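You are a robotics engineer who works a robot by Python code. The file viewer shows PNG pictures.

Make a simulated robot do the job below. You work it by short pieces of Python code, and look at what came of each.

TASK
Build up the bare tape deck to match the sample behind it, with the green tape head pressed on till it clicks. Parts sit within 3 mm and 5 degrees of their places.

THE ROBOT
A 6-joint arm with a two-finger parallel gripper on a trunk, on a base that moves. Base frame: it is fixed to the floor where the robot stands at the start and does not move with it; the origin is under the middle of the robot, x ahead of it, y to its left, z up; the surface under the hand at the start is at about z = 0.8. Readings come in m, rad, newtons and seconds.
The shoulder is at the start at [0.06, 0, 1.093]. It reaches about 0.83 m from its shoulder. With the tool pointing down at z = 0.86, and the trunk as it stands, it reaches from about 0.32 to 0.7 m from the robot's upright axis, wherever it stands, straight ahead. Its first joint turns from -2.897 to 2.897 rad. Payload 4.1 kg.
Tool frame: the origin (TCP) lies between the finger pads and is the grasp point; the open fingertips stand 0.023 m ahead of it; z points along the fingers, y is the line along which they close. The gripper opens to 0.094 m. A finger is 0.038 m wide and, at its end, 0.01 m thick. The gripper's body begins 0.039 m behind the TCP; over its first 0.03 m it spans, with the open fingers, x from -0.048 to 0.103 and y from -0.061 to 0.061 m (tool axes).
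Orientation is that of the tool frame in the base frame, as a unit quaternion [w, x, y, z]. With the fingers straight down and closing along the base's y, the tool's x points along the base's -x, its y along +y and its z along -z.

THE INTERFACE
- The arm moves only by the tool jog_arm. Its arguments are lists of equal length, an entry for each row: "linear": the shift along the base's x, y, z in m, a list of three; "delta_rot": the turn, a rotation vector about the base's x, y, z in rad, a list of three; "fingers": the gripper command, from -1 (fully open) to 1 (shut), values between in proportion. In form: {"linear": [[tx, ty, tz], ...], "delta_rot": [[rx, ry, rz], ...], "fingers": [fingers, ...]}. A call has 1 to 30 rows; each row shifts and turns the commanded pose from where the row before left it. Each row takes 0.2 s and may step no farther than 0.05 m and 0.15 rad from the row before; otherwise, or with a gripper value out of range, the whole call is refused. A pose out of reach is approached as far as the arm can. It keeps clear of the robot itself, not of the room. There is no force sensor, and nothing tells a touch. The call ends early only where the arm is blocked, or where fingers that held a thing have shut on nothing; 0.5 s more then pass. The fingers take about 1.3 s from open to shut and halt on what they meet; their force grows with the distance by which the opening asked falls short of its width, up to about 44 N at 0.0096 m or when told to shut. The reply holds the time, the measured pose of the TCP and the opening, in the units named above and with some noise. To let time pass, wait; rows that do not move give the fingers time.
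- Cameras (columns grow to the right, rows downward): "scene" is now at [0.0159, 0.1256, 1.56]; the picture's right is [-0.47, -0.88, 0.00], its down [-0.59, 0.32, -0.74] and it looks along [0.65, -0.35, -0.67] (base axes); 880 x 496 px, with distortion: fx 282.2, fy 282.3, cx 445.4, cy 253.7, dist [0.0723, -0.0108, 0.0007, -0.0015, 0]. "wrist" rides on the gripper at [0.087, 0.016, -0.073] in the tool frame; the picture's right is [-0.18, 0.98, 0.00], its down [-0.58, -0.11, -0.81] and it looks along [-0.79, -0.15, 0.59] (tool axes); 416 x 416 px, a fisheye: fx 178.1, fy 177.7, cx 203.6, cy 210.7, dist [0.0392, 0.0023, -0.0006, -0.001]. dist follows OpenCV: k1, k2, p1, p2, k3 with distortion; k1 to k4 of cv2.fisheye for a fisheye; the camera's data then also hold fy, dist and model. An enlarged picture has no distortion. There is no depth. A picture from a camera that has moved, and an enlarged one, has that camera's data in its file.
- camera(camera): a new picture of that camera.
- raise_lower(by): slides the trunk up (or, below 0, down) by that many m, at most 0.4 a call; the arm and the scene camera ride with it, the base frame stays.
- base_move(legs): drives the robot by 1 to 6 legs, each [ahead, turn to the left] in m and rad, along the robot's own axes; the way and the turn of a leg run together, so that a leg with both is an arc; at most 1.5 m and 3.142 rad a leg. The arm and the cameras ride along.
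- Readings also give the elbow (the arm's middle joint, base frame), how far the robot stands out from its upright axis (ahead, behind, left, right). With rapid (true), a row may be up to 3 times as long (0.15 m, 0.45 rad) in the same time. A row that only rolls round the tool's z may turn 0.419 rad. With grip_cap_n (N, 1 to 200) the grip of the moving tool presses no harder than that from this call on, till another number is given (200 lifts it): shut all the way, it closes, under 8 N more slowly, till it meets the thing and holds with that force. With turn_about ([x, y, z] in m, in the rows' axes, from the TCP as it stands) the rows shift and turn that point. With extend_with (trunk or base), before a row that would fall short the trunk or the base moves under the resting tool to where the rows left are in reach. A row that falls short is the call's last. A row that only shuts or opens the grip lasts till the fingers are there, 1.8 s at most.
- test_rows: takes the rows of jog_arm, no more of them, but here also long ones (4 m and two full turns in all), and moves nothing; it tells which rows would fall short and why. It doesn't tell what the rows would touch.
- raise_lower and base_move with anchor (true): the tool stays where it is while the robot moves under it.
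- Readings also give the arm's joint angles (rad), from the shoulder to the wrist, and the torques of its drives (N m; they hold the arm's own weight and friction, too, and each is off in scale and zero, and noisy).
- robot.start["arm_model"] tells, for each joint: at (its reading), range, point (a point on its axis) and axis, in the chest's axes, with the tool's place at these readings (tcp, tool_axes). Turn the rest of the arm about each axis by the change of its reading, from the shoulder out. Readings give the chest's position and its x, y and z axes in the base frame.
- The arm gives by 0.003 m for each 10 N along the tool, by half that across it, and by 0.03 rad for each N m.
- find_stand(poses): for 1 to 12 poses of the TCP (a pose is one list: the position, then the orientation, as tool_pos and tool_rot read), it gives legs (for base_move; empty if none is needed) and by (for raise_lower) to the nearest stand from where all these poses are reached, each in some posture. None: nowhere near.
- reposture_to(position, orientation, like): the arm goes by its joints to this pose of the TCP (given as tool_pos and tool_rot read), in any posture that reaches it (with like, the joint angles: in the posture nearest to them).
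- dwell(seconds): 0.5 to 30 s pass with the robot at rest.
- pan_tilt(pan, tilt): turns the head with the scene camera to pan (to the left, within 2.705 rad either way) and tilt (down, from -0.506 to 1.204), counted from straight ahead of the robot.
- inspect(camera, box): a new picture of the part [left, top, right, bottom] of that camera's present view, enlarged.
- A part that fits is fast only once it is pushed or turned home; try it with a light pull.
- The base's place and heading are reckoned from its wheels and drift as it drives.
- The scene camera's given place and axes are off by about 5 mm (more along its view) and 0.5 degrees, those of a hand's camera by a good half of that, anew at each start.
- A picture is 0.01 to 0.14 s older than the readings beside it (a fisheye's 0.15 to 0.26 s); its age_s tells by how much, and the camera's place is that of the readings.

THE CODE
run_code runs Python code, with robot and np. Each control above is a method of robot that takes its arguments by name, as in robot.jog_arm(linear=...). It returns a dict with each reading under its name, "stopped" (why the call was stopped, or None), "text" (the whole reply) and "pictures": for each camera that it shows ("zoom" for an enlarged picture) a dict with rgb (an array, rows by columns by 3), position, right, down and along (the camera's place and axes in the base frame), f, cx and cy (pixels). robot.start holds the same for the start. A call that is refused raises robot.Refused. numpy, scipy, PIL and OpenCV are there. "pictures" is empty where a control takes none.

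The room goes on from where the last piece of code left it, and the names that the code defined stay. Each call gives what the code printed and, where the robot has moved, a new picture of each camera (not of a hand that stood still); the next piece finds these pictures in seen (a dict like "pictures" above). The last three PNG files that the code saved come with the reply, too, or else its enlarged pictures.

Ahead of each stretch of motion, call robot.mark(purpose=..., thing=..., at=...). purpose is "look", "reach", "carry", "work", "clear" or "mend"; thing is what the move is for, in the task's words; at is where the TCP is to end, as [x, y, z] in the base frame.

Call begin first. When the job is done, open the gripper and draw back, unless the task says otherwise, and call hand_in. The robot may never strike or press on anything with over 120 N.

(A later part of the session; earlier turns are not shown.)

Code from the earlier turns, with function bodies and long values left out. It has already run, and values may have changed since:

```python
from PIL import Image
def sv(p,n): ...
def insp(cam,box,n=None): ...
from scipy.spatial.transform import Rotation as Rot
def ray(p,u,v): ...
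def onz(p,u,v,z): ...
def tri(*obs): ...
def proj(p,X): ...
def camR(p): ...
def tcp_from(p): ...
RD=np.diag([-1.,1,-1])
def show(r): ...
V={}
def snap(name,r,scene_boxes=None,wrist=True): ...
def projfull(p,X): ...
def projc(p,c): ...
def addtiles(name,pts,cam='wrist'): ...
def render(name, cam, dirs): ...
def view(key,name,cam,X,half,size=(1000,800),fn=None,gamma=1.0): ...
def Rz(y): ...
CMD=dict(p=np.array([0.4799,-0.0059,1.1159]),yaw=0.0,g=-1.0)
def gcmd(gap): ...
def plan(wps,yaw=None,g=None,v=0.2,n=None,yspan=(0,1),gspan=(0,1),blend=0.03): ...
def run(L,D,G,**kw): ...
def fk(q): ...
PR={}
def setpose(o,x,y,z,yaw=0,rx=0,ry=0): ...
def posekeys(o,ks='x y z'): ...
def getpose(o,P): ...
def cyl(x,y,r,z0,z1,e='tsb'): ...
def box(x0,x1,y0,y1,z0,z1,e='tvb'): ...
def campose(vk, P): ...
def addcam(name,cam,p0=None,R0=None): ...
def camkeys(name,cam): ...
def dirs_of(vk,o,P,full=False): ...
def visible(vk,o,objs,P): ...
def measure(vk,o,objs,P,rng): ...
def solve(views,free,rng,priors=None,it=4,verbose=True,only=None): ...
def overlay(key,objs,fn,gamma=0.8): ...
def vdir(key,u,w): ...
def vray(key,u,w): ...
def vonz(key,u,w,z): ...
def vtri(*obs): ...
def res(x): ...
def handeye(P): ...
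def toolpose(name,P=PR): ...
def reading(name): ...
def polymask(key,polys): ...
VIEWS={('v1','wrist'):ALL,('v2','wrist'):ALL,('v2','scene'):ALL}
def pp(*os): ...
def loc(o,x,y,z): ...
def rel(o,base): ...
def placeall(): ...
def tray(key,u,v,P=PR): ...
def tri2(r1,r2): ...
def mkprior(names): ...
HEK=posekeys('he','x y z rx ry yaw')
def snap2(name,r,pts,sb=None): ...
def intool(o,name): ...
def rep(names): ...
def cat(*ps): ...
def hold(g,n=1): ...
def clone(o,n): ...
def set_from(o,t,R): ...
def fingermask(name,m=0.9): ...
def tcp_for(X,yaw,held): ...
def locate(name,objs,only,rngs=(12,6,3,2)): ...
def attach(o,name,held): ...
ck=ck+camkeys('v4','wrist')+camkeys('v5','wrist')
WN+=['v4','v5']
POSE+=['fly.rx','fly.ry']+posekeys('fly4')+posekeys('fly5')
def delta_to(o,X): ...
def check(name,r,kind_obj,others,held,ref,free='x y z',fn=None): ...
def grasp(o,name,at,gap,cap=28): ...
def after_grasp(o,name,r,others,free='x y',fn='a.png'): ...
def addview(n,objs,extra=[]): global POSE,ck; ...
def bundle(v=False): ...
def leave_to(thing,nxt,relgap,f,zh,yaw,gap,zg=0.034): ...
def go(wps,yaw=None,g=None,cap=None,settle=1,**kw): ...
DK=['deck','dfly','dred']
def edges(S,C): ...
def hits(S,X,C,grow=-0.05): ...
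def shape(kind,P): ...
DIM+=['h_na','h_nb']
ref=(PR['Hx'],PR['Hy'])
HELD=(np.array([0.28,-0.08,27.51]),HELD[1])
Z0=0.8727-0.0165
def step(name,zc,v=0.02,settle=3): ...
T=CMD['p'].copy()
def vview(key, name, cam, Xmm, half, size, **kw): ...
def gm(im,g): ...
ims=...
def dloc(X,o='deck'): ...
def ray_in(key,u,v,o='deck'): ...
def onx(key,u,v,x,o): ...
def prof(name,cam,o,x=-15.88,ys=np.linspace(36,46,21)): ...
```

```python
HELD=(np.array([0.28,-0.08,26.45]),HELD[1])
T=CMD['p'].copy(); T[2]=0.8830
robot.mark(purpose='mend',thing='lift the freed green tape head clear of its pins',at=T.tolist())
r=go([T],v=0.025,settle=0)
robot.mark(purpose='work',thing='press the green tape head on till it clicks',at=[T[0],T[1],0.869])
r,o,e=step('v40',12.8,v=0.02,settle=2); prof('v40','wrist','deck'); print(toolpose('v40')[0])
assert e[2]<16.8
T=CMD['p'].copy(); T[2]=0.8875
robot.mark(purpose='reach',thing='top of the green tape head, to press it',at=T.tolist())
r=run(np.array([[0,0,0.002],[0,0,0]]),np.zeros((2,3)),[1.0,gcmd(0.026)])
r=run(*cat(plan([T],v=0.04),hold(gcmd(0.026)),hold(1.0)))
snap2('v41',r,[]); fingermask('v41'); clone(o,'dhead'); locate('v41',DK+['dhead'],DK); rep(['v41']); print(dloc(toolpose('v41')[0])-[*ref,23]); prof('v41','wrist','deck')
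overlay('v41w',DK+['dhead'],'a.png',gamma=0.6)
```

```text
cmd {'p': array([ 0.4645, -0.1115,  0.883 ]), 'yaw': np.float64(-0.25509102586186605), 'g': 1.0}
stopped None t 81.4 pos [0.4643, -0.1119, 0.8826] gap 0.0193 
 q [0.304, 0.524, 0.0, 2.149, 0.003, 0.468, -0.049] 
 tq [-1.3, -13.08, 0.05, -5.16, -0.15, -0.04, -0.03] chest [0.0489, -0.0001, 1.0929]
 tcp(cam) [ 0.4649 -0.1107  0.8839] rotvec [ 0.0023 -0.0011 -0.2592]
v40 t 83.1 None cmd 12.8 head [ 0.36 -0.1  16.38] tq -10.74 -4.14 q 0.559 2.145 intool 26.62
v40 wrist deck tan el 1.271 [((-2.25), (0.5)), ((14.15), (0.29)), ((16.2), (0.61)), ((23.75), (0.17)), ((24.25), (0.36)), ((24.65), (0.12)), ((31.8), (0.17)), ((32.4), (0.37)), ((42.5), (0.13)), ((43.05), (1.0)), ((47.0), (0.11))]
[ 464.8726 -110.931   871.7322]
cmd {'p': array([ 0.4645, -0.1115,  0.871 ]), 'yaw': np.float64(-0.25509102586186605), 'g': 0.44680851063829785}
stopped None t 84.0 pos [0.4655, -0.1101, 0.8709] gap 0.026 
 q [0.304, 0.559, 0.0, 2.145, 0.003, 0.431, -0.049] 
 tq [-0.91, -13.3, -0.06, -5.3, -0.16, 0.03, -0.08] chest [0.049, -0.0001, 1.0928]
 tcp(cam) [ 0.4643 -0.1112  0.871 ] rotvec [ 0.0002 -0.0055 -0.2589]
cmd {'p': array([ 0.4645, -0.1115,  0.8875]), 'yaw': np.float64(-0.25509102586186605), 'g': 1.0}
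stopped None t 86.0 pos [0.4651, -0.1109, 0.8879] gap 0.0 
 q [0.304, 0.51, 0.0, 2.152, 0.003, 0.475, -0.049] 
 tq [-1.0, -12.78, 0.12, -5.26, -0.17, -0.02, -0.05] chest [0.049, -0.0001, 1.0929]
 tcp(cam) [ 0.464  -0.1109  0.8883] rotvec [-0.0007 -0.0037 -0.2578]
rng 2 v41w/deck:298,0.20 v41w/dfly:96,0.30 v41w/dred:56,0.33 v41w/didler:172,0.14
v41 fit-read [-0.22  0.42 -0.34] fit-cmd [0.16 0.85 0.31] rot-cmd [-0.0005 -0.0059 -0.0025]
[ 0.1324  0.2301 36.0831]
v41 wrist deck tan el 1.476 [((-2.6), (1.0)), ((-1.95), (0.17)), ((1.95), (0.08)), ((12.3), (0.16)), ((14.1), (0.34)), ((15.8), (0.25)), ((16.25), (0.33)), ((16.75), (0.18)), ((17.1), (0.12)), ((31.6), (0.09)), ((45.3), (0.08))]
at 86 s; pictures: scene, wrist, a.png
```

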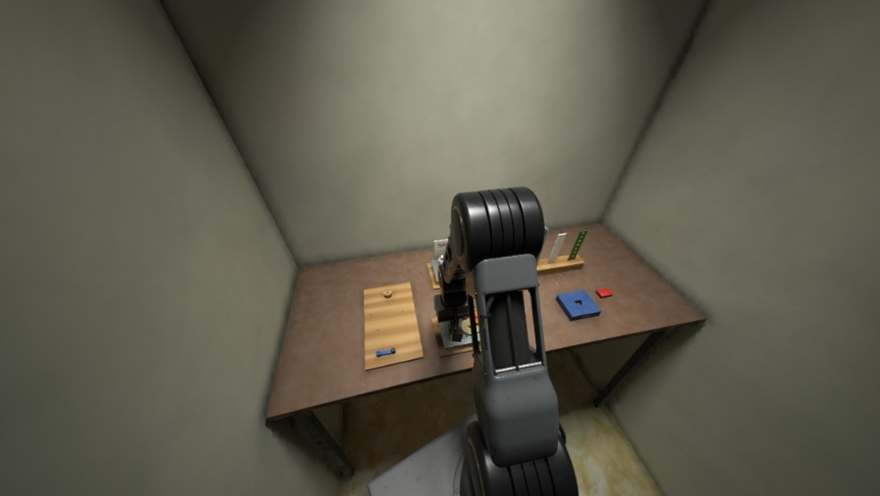

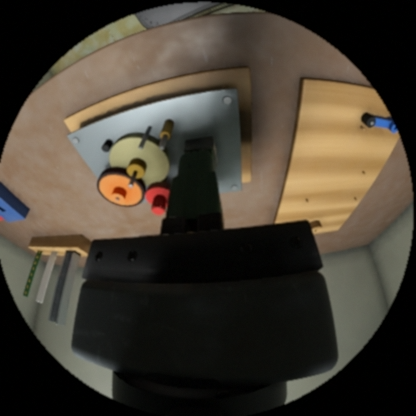

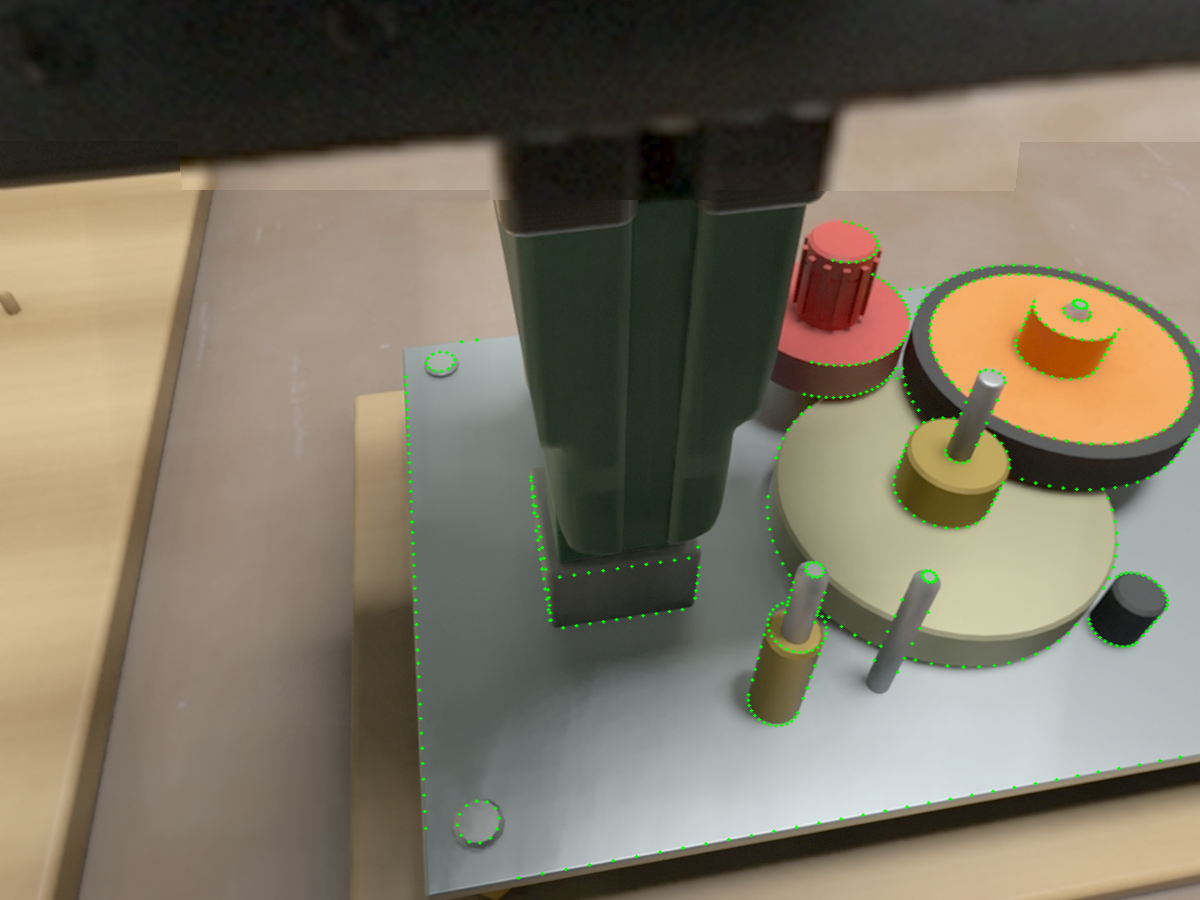

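```python
T=CMD['p']+[0,0,-0.0235]
robot.mark(purpose='work',thing='press the green tape head on till it clicks',at=T.tolist())
r=go([T],v=0.022,settle=5)
snap2('v42',r,[]); fingermask('v42'); locate('v42',DK+['dhead'],DK); rep(['v42']); print(dloc(toolpose('v42')[0])-[*ref,23]); prof('v42','wrist','deck')
overlay('v42w',DK+['dhead'],'a.png',gamma=0.6)
```

```text
cmd {'p': array([ 0.4645, -0.1115,  0.864 ]), 'yaw': np.float64(-0.25509102586186605), 'g': 1.0}
stopped None t 88.9 pos [0.4645, -0.111, 0.8858] gap 0.0 
 q [0.304, 0.527, 0.0, 2.143, 0.002, 0.464, -0.049] 
 tq [-0.85, 5.15, -0.3, 1.61, -0.11, -1.62, -0.07] chest [0.0467, 0.0009, 1.0936]
 tcp(cam) [ 0.4634 -0.1106  0.8858] rotvec [-0.0004 -0.0097 -0.2576]
rng 2 v42w/deck:296,0.19 v42w/dfly:94,0.32 v42w/dred:58,0.32 v42w/didler:170,0.14
v42 fit-read [-0.58  0.65 -0.23] fit-cmd [ 0.19  0.85 20.83] rot-cmd [-0.0025 -0.0112 -0.0025]
[ 0.155   0.2374 33.1008]
v42 wrist deck tan el 1.424 [((-2.45), (1.0)), ((-1.95), (0.18)), ((12.45), (0.1)), ((14.4), (0.27)), ((29.9), (0.08))]
at 89 s; pictures: scene, wrist, a.png
```

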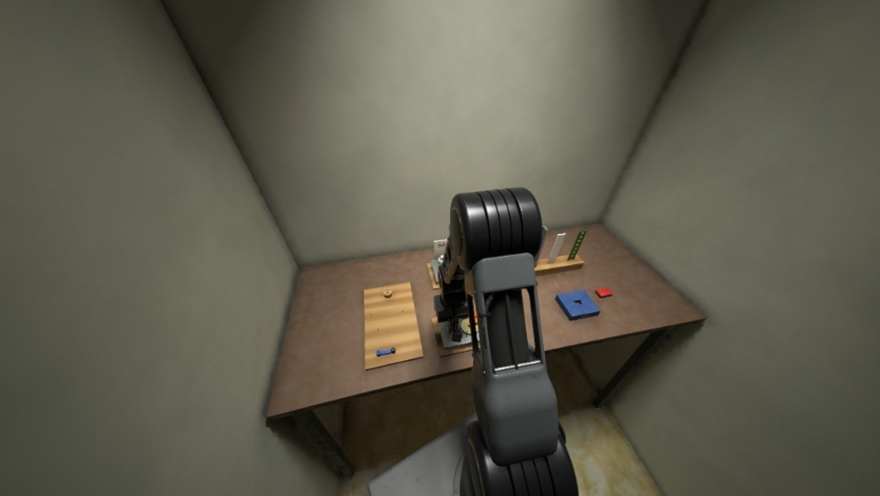

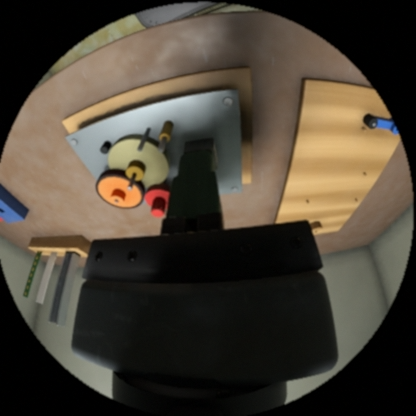

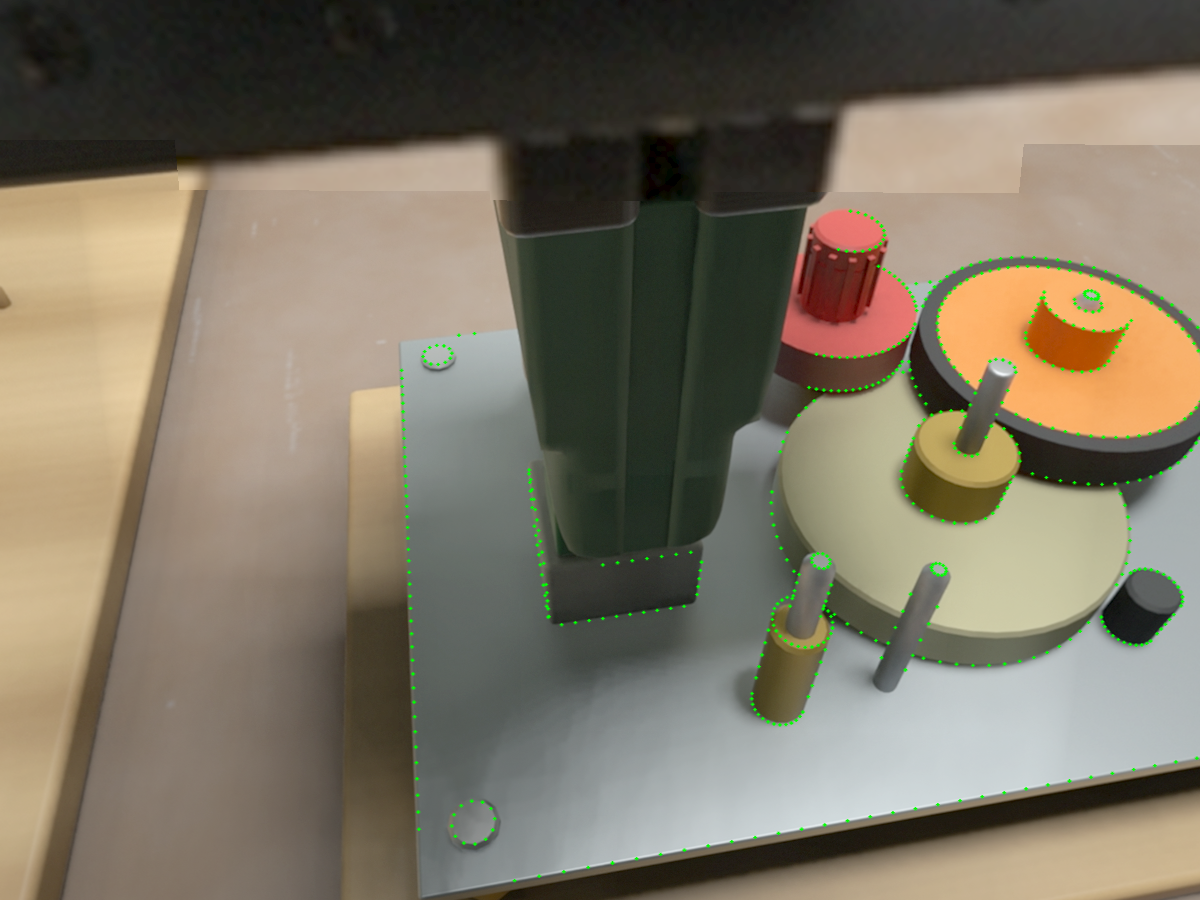

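```python
p=CMD['p'].copy()
robot.mark(purpose='reach',thing='green tape head, for a light pull',at=[p[0],p[1],0.874])
r=run(*cat(plan([[p[0],p[1],0.887]],v=0.05),hold(gcmd(0.027))))
r=run(*cat(plan([[p[0],p[1]-0.0001,0.874]],v=0.035),hold(1.0),hold(1.0)),grip_cap_n=25)
def look_head(n,r):
    snap2(n,r,[]); fingermask(n); locate(n,DK+['dhead'],DK); rep([n]); print(toolpose(n)[0]); prof(n,'wrist','deck')
look_head('v43',r)
robot.mark(purpose='work',thing='check the green tape head with a light pull',at=(CMD['p']+[0,0,0.001]).tolist())
r=go([CMD['p']+[0,0,0.001]],n=1,settle=7)
look_head('v44',r)
vview('t','v44','wrist',loc('deck',*ref,18),0.03,(800,700),fn='a.png',gamma=0.5);
```

```text
cmd {'p': array([ 0.4645, -0.1115,  0.887 ]), 'yaw': np.float64(-0.25509102586186605), 'g': 0.4255319148936171}
stopped None t 90.6 pos [0.4638, -0.1097, 0.8879] gap 0.0269 
 q [0.304, 0.508, 0.0, 2.154, 0.002, 0.476, -0.049] 
 tq [-0.98, -12.62, -0.06, -5.46, -0.13, -0.08, -0.05] chest [0.0489, -0.0005, 1.0917]
 tcp(cam) [ 0.4631 -0.1112  0.8887] rotvec [ 0.0012 -0.0038 -0.2576]
cmd {'p': array([ 0.4645, -0.1116,  0.874 ]), 'yaw': np.float64(-0.25509102586186605), 'g': 1.0}
stopped None t 92.7 pos [0.4645, -0.1116, 0.8747] gap 0.0195 
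 q [0.304, 0.546, 0.0, 2.15, 0.002, 0.442, -0.049] 
 tq [-1.16, -13.47, -0.29, -5.06, -0.05, -0.05, -0.02] chest [0.0489, -0.0006, 1.0917]
 tcp(cam) [ 0.4632 -0.1114  0.8759] rotvec [-0.0001 -0.0034 -0.2575]
rng 2 v43w/deck:244,0.27 v43w/dfly:76,0.44 v43w/dred:8,0.15 v43w/dwhite:16,1.10 v43w/didler:168,0.20
v43 fit-read [-0.05  0.68 -0.65] fit-cmd [-0.41  0.88  0.62] rot-cmd [-0.0017 -0.0048 -0.0019]
[ 464.0495 -110.6832  874.6163]
v43 wrist deck tan el 1.297 [((-2.25), (0.47)), ((14.2), (0.23)), ((16.25), (0.42)), ((16.8), (0.11)), ((23.75), (0.18)), ((24.25), (0.35)), ((24.7), (0.11)), ((31.65), (0.15)), ((32.4), (0.39)), ((42.8), (0.1)), ((43.4), (1.0)), ((47.6), (0.12))]
cmd {'p': array([ 0.4645, -0.1116,  0.875 ]), 'yaw': np.float64(-0.25509102586186605), 'g': 1.0}
stopped None t 94.4 pos [0.4645, -0.1116, 0.8747] gap 0.0194 
 q [0.304, 0.546, 0.0, 2.15, 0.002, 0.442, -0.049] 
 tq [-1.1, -13.21, -0.17, -5.14, -0.16, 0.03, -0.05] chest [0.0489, -0.0006, 1.0917]
 tcp(cam) [ 0.4632 -0.1114  0.8759] rotvec [ 0.     -0.0034 -0.2575]
rng 2 v44w/deck:244,0.27 v44w/dfly:78,0.42 v44w/dred:8,0.16 v44w/dwhite:16,1.13 v44w/didler:169,0.19
v44 fit-read [-0.05  0.67 -0.66] fit-cmd [-0.41  0.87 -0.4 ] rot-cmd [-0.0019 -0.005  -0.0016]
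[ 464.0454 -110.6885  874.6023]
v44 wrist deck tan el 1.296 [((-2.3), (0.49)), ((14.15), (0.23)), ((16.3), (0.34)), ((16.8), (0.12)), ((23.8), (0.13)), ((24.25), (0.31)), ((24.7), (0.09)), ((31.6), (0.15)), ((32.4), (0.4)), ((42.8), (0.09)), ((43.35), (1.0)), ((47.6), (0.13))]
at 94 s; pictures: scene, wrist, a.png
```

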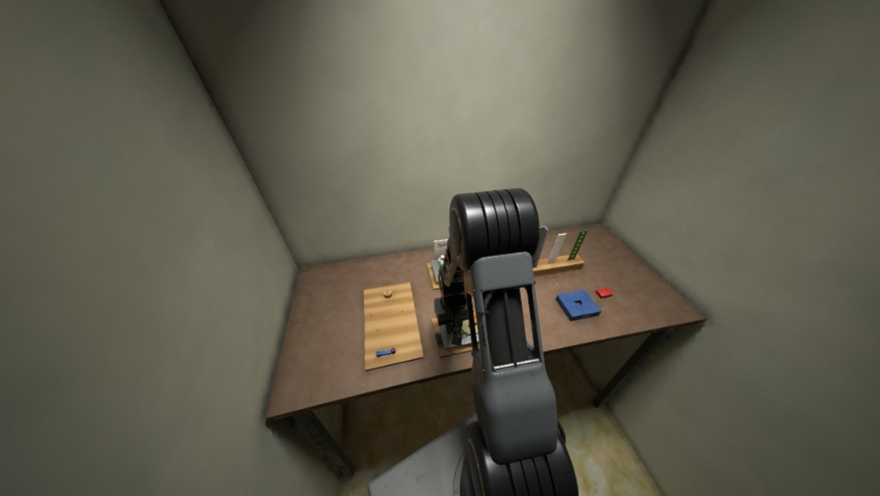

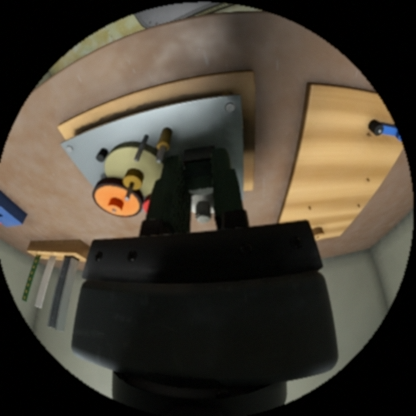

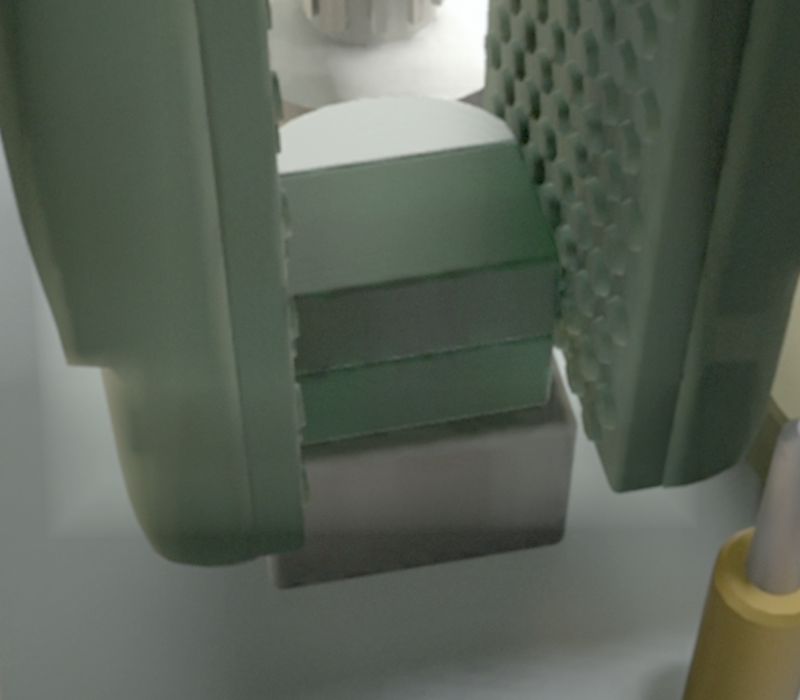

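```python
r=go([CMD['p']+[0,0,0.001]],n=1,settle=7)
look_head('v45',r)
vview('t','v45','wrist',loc('deck',*ref,18),0.03,(800,700),fn='a.png',gamma=0.5);
```

```text
cmd {'p': array([ 0.4645, -0.1116,  0.876 ]), 'yaw': np.float64(-0.25509102586186605), 'g': 1.0}
stopped None t 96.1 pos [0.4645, -0.1116, 0.8747] gap 0.0194 
 q [0.304, 0.546, 0.0, 2.15, 0.002, 0.442, -0.049] 
 tq [-1.08, -14.52, -0.09, -5.82, -0.11, -0.04, -0.04] chest [0.049, -0.0006, 1.0917]
 tcp(cam) [ 0.4633 -0.1113  0.8759] rotvec [ 0.0001 -0.0029 -0.2575]
rng 2 v45w/deck:248,0.25 v45w/dfly:78,0.38 v45w/dred:8,0.13 v45w/dwhite:16,1.07 v45w/didler:168,0.20
v45 fit-read [-0.06  0.66 -0.67] fit-cmd [-0.4   0.87 -1.38] rot-cmd [-0.0016 -0.0044 -0.0016]
[ 464.0607 -110.6885  874.6171]
v45 wrist deck tan el 1.298 [((-2.25), (0.47)), ((14.2), (0.22)), ((16.3), (0.42)), ((16.8), (0.11)), ((23.8), (0.17)), ((24.25), (0.32)), ((24.75), (0.11)), ((31.75), (0.15)), ((32.4), (0.4)), ((42.8), (0.1)), ((43.4), (1.0)), ((47.6), (0.12))]
at 96 s; pictures: scene, wrist, a.png
```

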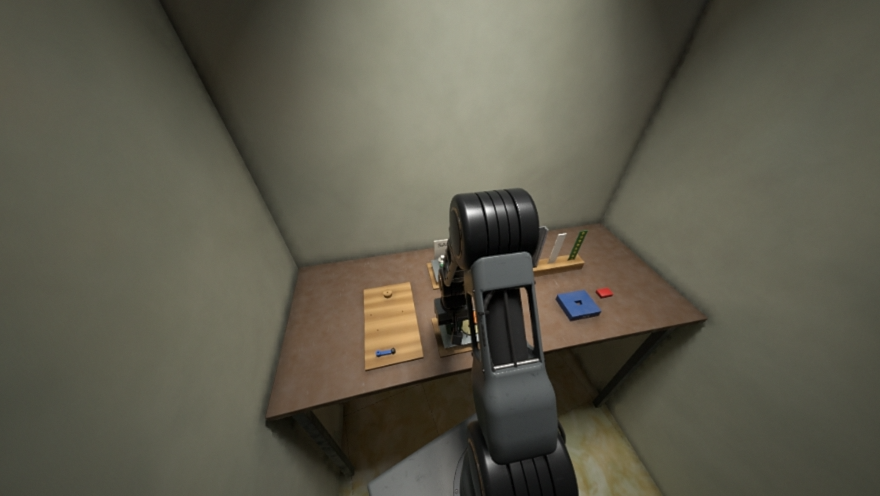

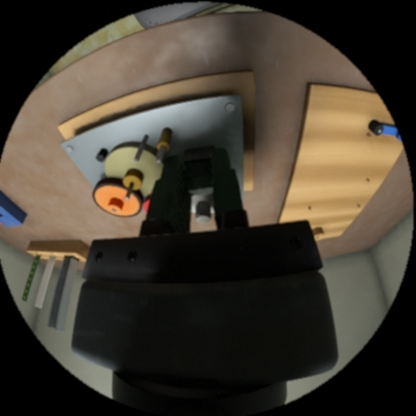

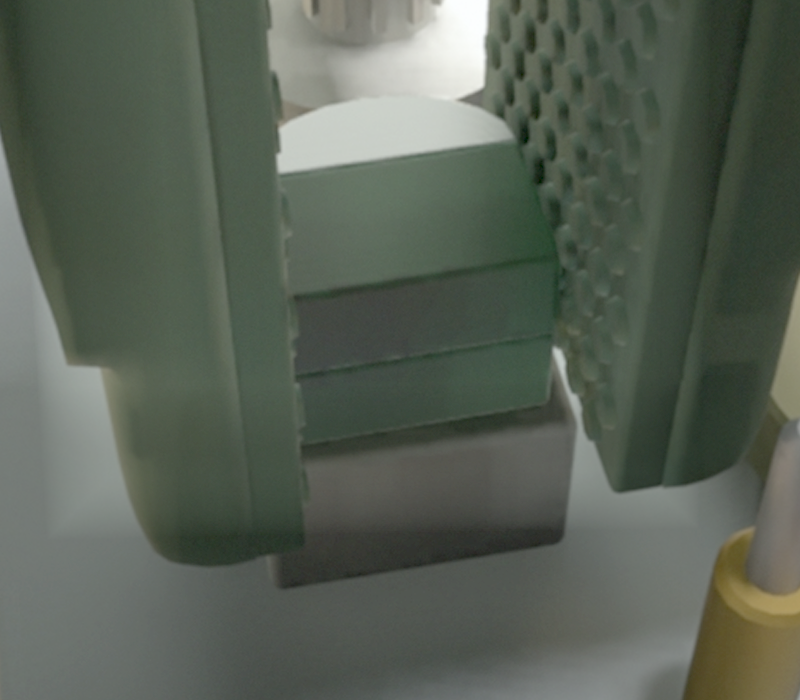

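```python
p=CMD['p'].copy()
robot.mark(purpose='work',thing='press the green tape head home',at=[p[0],p[1],0.8695])
r=run(np.array([[0,0,-0.003],[0,0,-0.0035],[0,0,0],[0,0,0],[0,0,0.0022],[0,0,0.002]]),np.zeros((6,3)),np.ones(6))
ay=PR['arm.yaw']+np.pi; f=loc('arm',-9,0,0)/1000
print(robot.test_rows(linear=[[0,0,0.05],(np.r_[f[:2],0.837]-CMD['p']-[0,0,0.05]).tolist(),(loc('deck',-40,30,49)/1000-np.r_[f[:2],0.837]).tolist()],delta_rot=[[0,0,0],[0,0,ay-CMD['yaw']],[0,0,0.48]],fingers=[0,0,0])['text'])
r=leave_to('green tape head','blue pinch roller arm',0.026,f,0.856,ay,0.030,zg=0.0276)
snap2('v46',r,[]); fingermask('v46'); OB=['arm','board']
locate('v46',OB,OB); rep(['v46']); h=intool('arm','v46'); print(h[0],Rot.from_matrix(Rz(np.pi)@RD@h[1]).as_rotvec()); overlay('v46w',OB,'b.png')
```

```text
cmd {'p': array([ 0.4645, -0.1116,  0.8737]), 'yaw': np.float64(-0.25509102586186605), 'g': 1.0}
stopped None t 97.5 pos [0.4645, -0.1116, 0.8747] gap 0.0194 
 q [0.304, 0.546, 0.0, 2.15, 0.002, 0.442, -0.047] 
 tq [-1.27, -13.25, -0.05, -4.99, -0.16, -0.2, -0.12] chest [0.0487, -0.0005, 1.0915]
 tcp(cam) [ 0.4646 -0.1108  0.876 ] rotvec [-0.0001 -0.0027 -0.2598]
every row is in reach
cmd {'p': array([ 0.4645, -0.1116,  0.8737]), 'yaw': np.float64(-0.25509102586186605), 'g': 0.44680851063829785}
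stopped None t 98.3 pos [0.4643, -0.1109, 0.8736] gap 0.0262 
 q [0.304, 0.55, 0.0, 2.15, 0.002, 0.438, -0.047] 
 tq [-1.09, -12.87, -0.08, -4.77, -0.15, -0.03, -0.09] chest [0.0489, -0.0005, 1.0916]
 tcp(cam) [ 0.4619 -0.1118  0.8747] rotvec [ 0.0004 -0.0038 -0.262 ]
cmd {'p': array([0.513, 0.108, 0.856]), 'yaw': np.float64(1.2712512493884716), 'g': 0.36170212765957455}
stopped None t 103.6 pos [0.5126, 0.1096, 0.8571] gap 0.0292 
 q [-0.265, 0.682, 0.0, 1.962, -0.002, 0.497, -1.0] 
 tq [-1.24, -15.82, -0.12, -5.29, -0.2, 0.01, -0.06] chest [0.0489, -0.0005, 1.0917]
 tcp(cam) [0.513  0.1084 0.8571] rotvec [ 0.     -0.001   1.2671]
rng 2 v46w/arm:122,0.16 v46w/board:57,0.23
v46 fit-read [-0.42  0.48 -0.66] fit-cmd [-0.54  1.52  0.2 ] rot-cmd [-0.0024 -0.0002 -0.0035]
[10.1828 -0.9591 47.0732] [-0.0009  0.0023  0.0035]
at 104 s; pictures: scene, wrist, b.png
```

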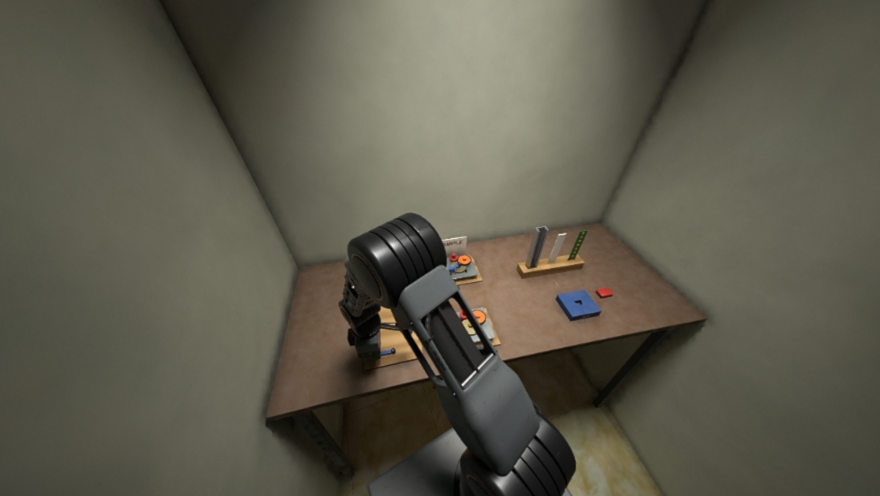

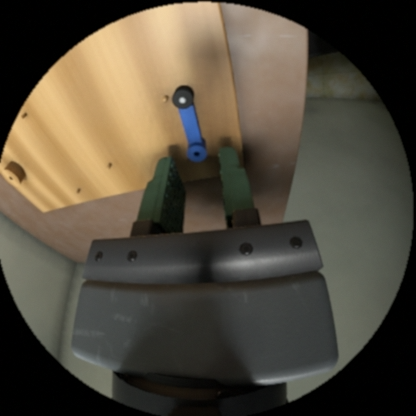

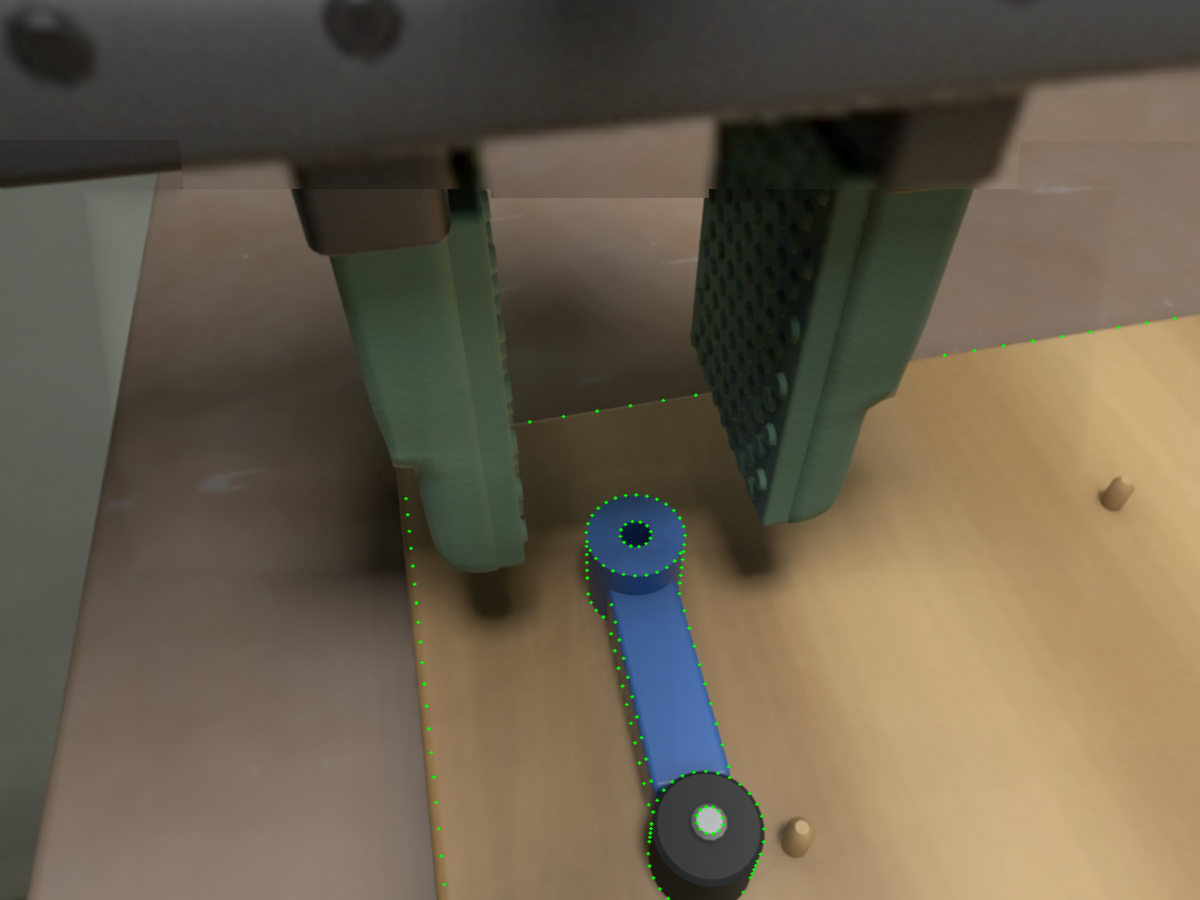

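```python
addview('v46',OB); bundle(); pp('arm','deck','he'); print(intool('arm','v46')[0],{k:round(float(PR[k]),2) for k in DIM if k[:2]=='a_'})
r=grasp('arm','v46',[9.2,0,27.6],0.023,cap=28)
HELD=after_grasp('arm','v47',r,['board'],free='x y yaw')
```

```text
arm [510.53  99.37 809.12] [-1.8706  0.      0.    ]
deck [ 462.92 -153.92  828.77] [-0.27  0.    0.  ]
he [-4.01  0.82  1.31] [ 0.0001 -0.0025 -0.001 ]
[10.0333 -0.9264 47.1344] {'a_r': 6.99, 'a_h': 13.86, 'a_br': 2.19, 'a_L': 40.05, 'a_w': 4.88, 'a_z0': 0.17, 'a_z1': 8.37, 'a_rr': 6.46, 'a_r0': 0.55, 'a_r1': 11.27, 'a_pr': 1.51, 'a_ph': 13.47}
move [ 0.0006 -0.0011 -0.0195]
cmd {'p': array([0.5137, 0.1069, 0.8365]), 'yaw': np.float64(1.2712512493884716), 'g': 1.0}
stopped None t 105.2 pos [0.5136, 0.1076, 0.8371] gap 0.0132 
 q [-0.262, 0.735, 0.0, 1.946, -0.003, 0.459, -1.004] 
 tq [-1.16, -15.33, -0.05, -5.42, -0.22, 0.02, 0.01] chest [0.0489, -0.0005, 1.0917]
 tcp(cam) [0.5122 0.1067 0.8377] rotvec [-0.     -0.0003  1.2674]
rng 2 v47w/board:72,0.21
rng 2 v47w/board:75,0.18 v47w/arm_v47:100,0.12
v47 fit-read [ 0.95  0.41 -0.76] fit-cmd [0.68 0.96 0.13] rot-cmd [-0.0011  0.0004 -0.0039]
arm [510.53  99.37 809.12] [-1.8706  0.      0.    ]
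arm_v47 [511.68  99.18 809.12] [-1.874  0.     0.   ]
held [ 9.0667 -0.0615 27.4937] [ 0.0018 -0.0001 -3.1413]
rng 2 v47w/tmp:100,0.11
free [ 9.0652 -0.0622 27.5178] [ 0.0011  0.0006 -3.1413]
at 105 s; pictures: scene, wrist, a.png
```

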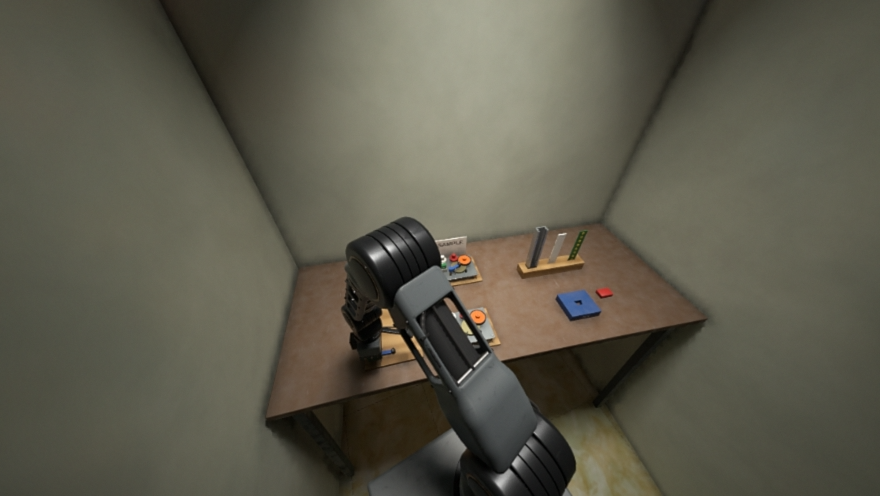

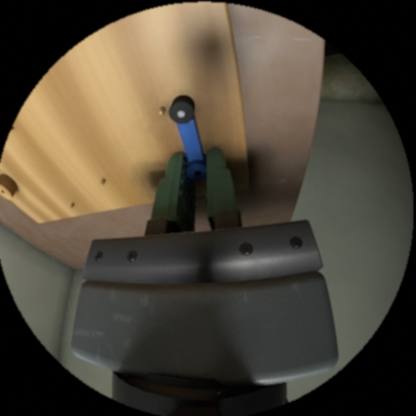

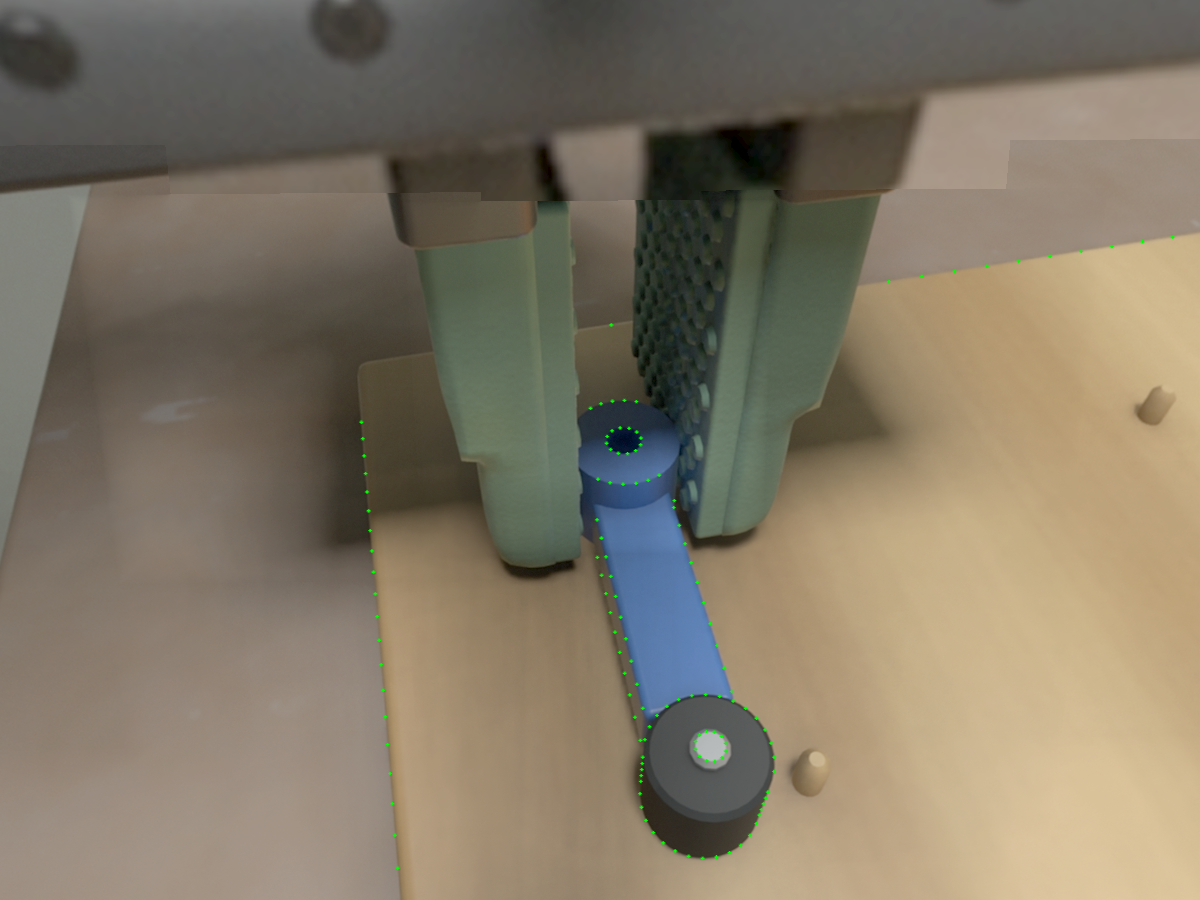

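```python
AY=-64.2
yw=PR['deck.yaw']+np.radians(AY)+np.pi+0.003; ref=(PR['Ax'],PR['Ay'])
T=tcp_for(loc('deck',*ref,40.0),yw,HELD[0])+[0.0,-0.0008,0]; print(T,yw)
robot.mark(purpose='carry',thing='blue pinch roller arm to its post',at=(T-[0,0,0.0185]).tolist())
p=CMD['p'].copy()
r=go([[p[0],p[1],0.92],[T[0],T[1],0.928],T],yaw=yw,yspan=(0.15,0.85),v=0.18,blend=0.025,settle=2)
DK=['deck','dfly','dred','dwhite','didler']
o,e=check('v48',r,'arm',DK+['dhead'],HELD,ref,free='x y z yaw rx ry',fn='a.png')
overlay('v48s',DK+['dhead',o],'b.png')
```

```text
[ 0.4325 -0.1151  0.8963] 1.754089004849204
cmd {'p': array([ 0.4325, -0.1151,  0.8963]), 'yaw': np.float64(1.754089004849204), 'g': 1.0}
stopped None t 108.5 pos [0.4328, -0.114, 0.8968] gap 0.0131 
 q [0.34, 0.428, 0.0, 2.265, -0.002, 0.445, -2.091] 
 tq [-1.35, -11.54, -0.35, -5.3, -0.2, 0.09, -0.07] chest [0.0489, -0.0005, 1.0917]
 tcp(cam) [ 0.4316 -0.1151  0.898 ] rotvec [-0.0037 -0.0017  1.7526]
rng 2 v48w/deck:175,0.46 v48w/dfly:70,0.53 v48w/dred:103,0.88 v48w/dwhite:127,0.61 v48w/didler:131,1.13 v48w/dhead:70,0.83
v48 fit-read [-1.14 -0.12 -0.92] fit-cmd [-1.41  0.5   0.01] rot-cmd [-0.0036 -0.0063 -0.0012]
rigid [-1.0959 -0.7213 40.0544] [  0.1746  -0.3612 -64.075 ]
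rng 2 v48w/arm_v48:88,0.10
fit [-1.1332 -0.6519 39.8887] [  0.2355  -0.3603 -63.9849] sd [0.0548 0.0884 0.1128 0.0016 0.0028 0.0039] intool [ 8.9872 -0.0574 27.6591]
at 109 s; pictures: scene, wrist, a.png, b.png
```

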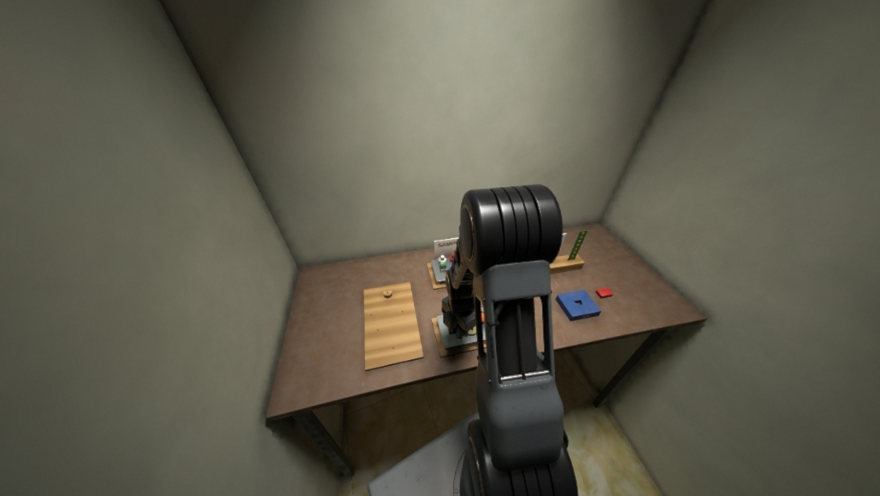

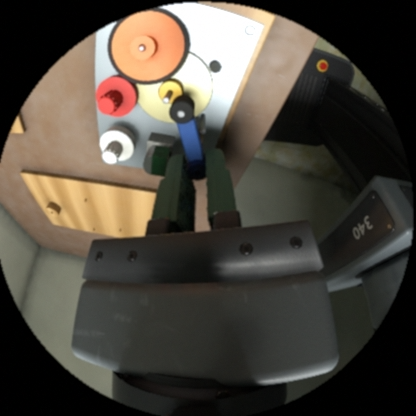

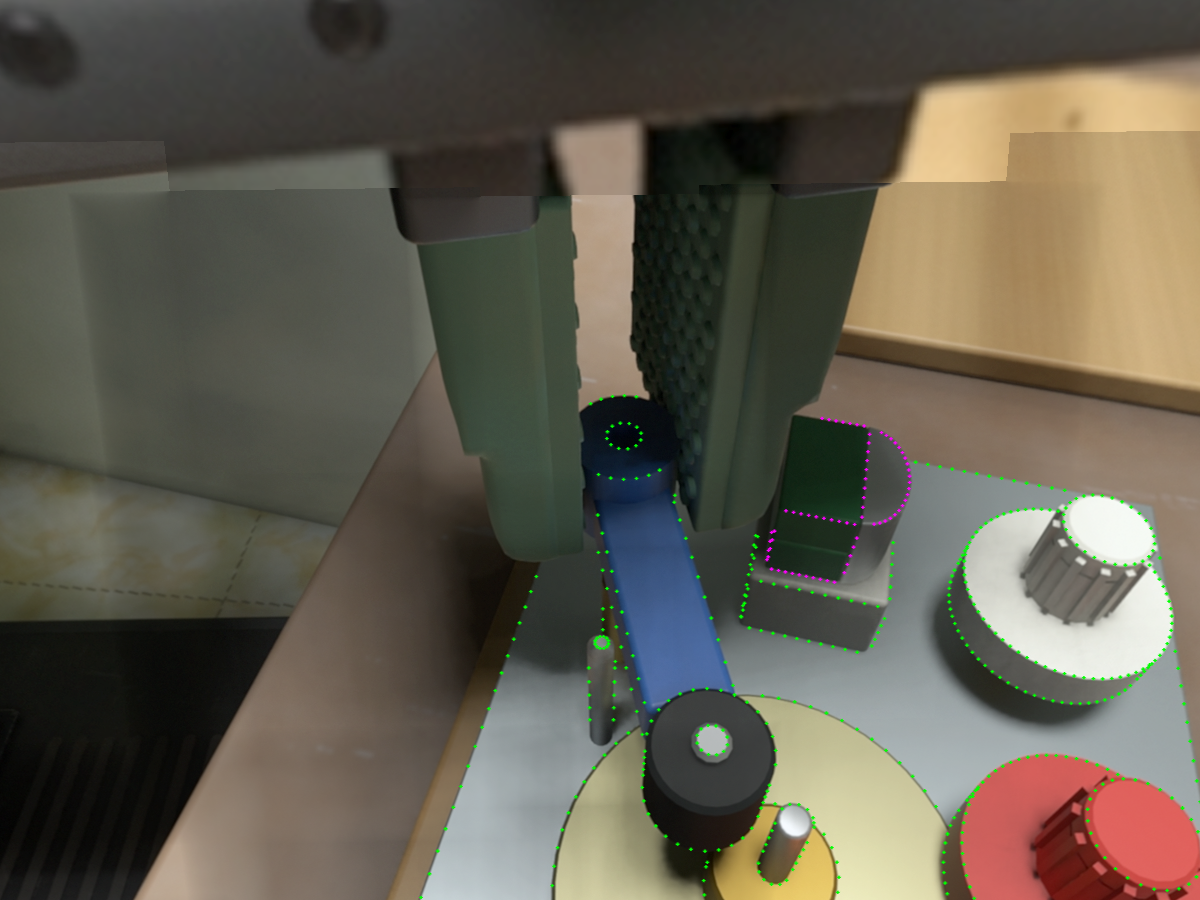

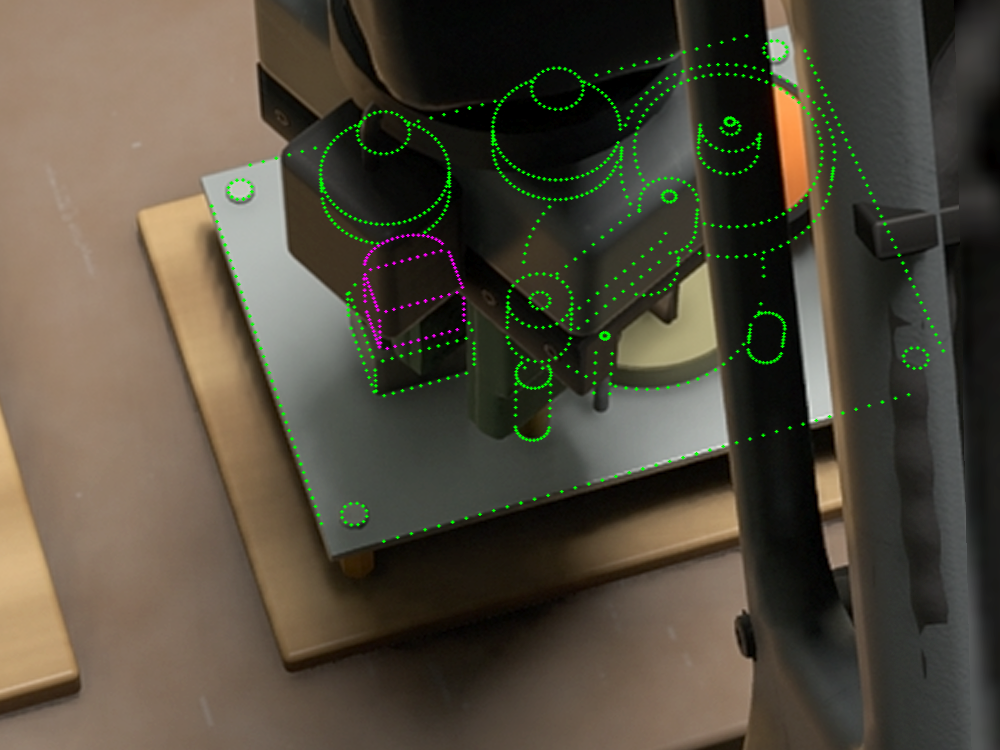

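```python
setpose('dhead',*loc('deck',PR['Hx'],PR['Hy'],16.5),PR['deck.yaw'])
for q in ('dfly','dred','dwhite','didler'): PR[q+'.rx']=PR[q+'.ry']=0
DK2=DK+['dhead']
addview('v48',DK2+[o],posekeys('didler')+posekeys('dhead','x y z yaw')+posekeys(o,'x y z yaw rx ry')); addview('v41',DK2)
for rng in (4,3): solve(VIEWS,DIM+POSE+ck+HEK,rng,mkprior(WN),it=2,verbose=False)
bundle(); solve({('v48','wrist'):DK2+[o]},camkeys('v48','wrist'),2,only=DK2); rep(['v48','v41','v46'])
ref=(PR['Ax'],PR['Ay'])
for q,k in zip(DK2[1:],'BMLRH'): a,b=rel(q,'deck'); print(q,a-[PR[k+'x'],PR[k+'y'],0],b)
print(rel(o,'deck')[0]-[*ref,0],rel(o,'deck')[1],intool(o,'v48')[0])
HELD=(np.array([9.03,-0.06,27.57]),intool(o,'v48')[1])
sv_={k:PR[k] for k in camkeys('v48','wrist')}
solve({('v48','wrist'):DK2+[o]},camkeys('v48','wrist'),2,only=['deck']); clone(o,'tmp'); attach('tmp','v48',HELD); print('deck only',rel('tmp','deck')[0]-[*ref,0]); PR.update(sv_)
vview('t','v48','wrist',loc('deck',-10,0,20),0.085,(1200,1000)); overlay('t',DK2+[o],'a.png')
```

```text
rng 2 v48w/deck:182,0.21 v48w/dfly:73,0.15 v48w/dred:106,0.12 v48w/dwhite:126,0.22 v48w/didler:126,0.19 v48w/dhead:71,0.58
v48 fit-read [-0.46 -0.21 -0.62] fit-cmd [-0.73  0.41  0.31] rot-cmd [-0.0014 -0.002  -0.0014]
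v41 fit-read [-0.06  0.29 -0.22] fit-cmd [0.32 0.72 0.43] rot-cmd [-0.0003 -0.0052 -0.0024]
v46 fit-read [-0.14  0.16 -0.56] fit-cmd [-0.27  1.2   0.3 ] rot-cmd [-0.0011 -0.0006 -0.0036]
dfly [ 0.2531 -0.1692  1.4426] [  0.       0.     -31.9846]
dred [-0.4564  0.125  11.9029] [ 0.    0.   15.42]
dwhite [-0.0266 -0.1066 11.9464] [ 0.      0.     15.5681]
didler [ 0.1251 -0.2481 11.9925] [ 0.      0.     -9.3728]
dhead [ 0.4012 -0.0387 16.3846] [ 0.      0.     -0.0258]
[-0.8881 -0.6649 39.9896] [  0.1081  -0.1018 -64.0007] [ 8.9462  0.0902 27.6158]
rng 2 v48w/deck:182,0.20
deck only [-0.6723 -0.6971 40.0713]
at 109 s; pictures: a.png
```

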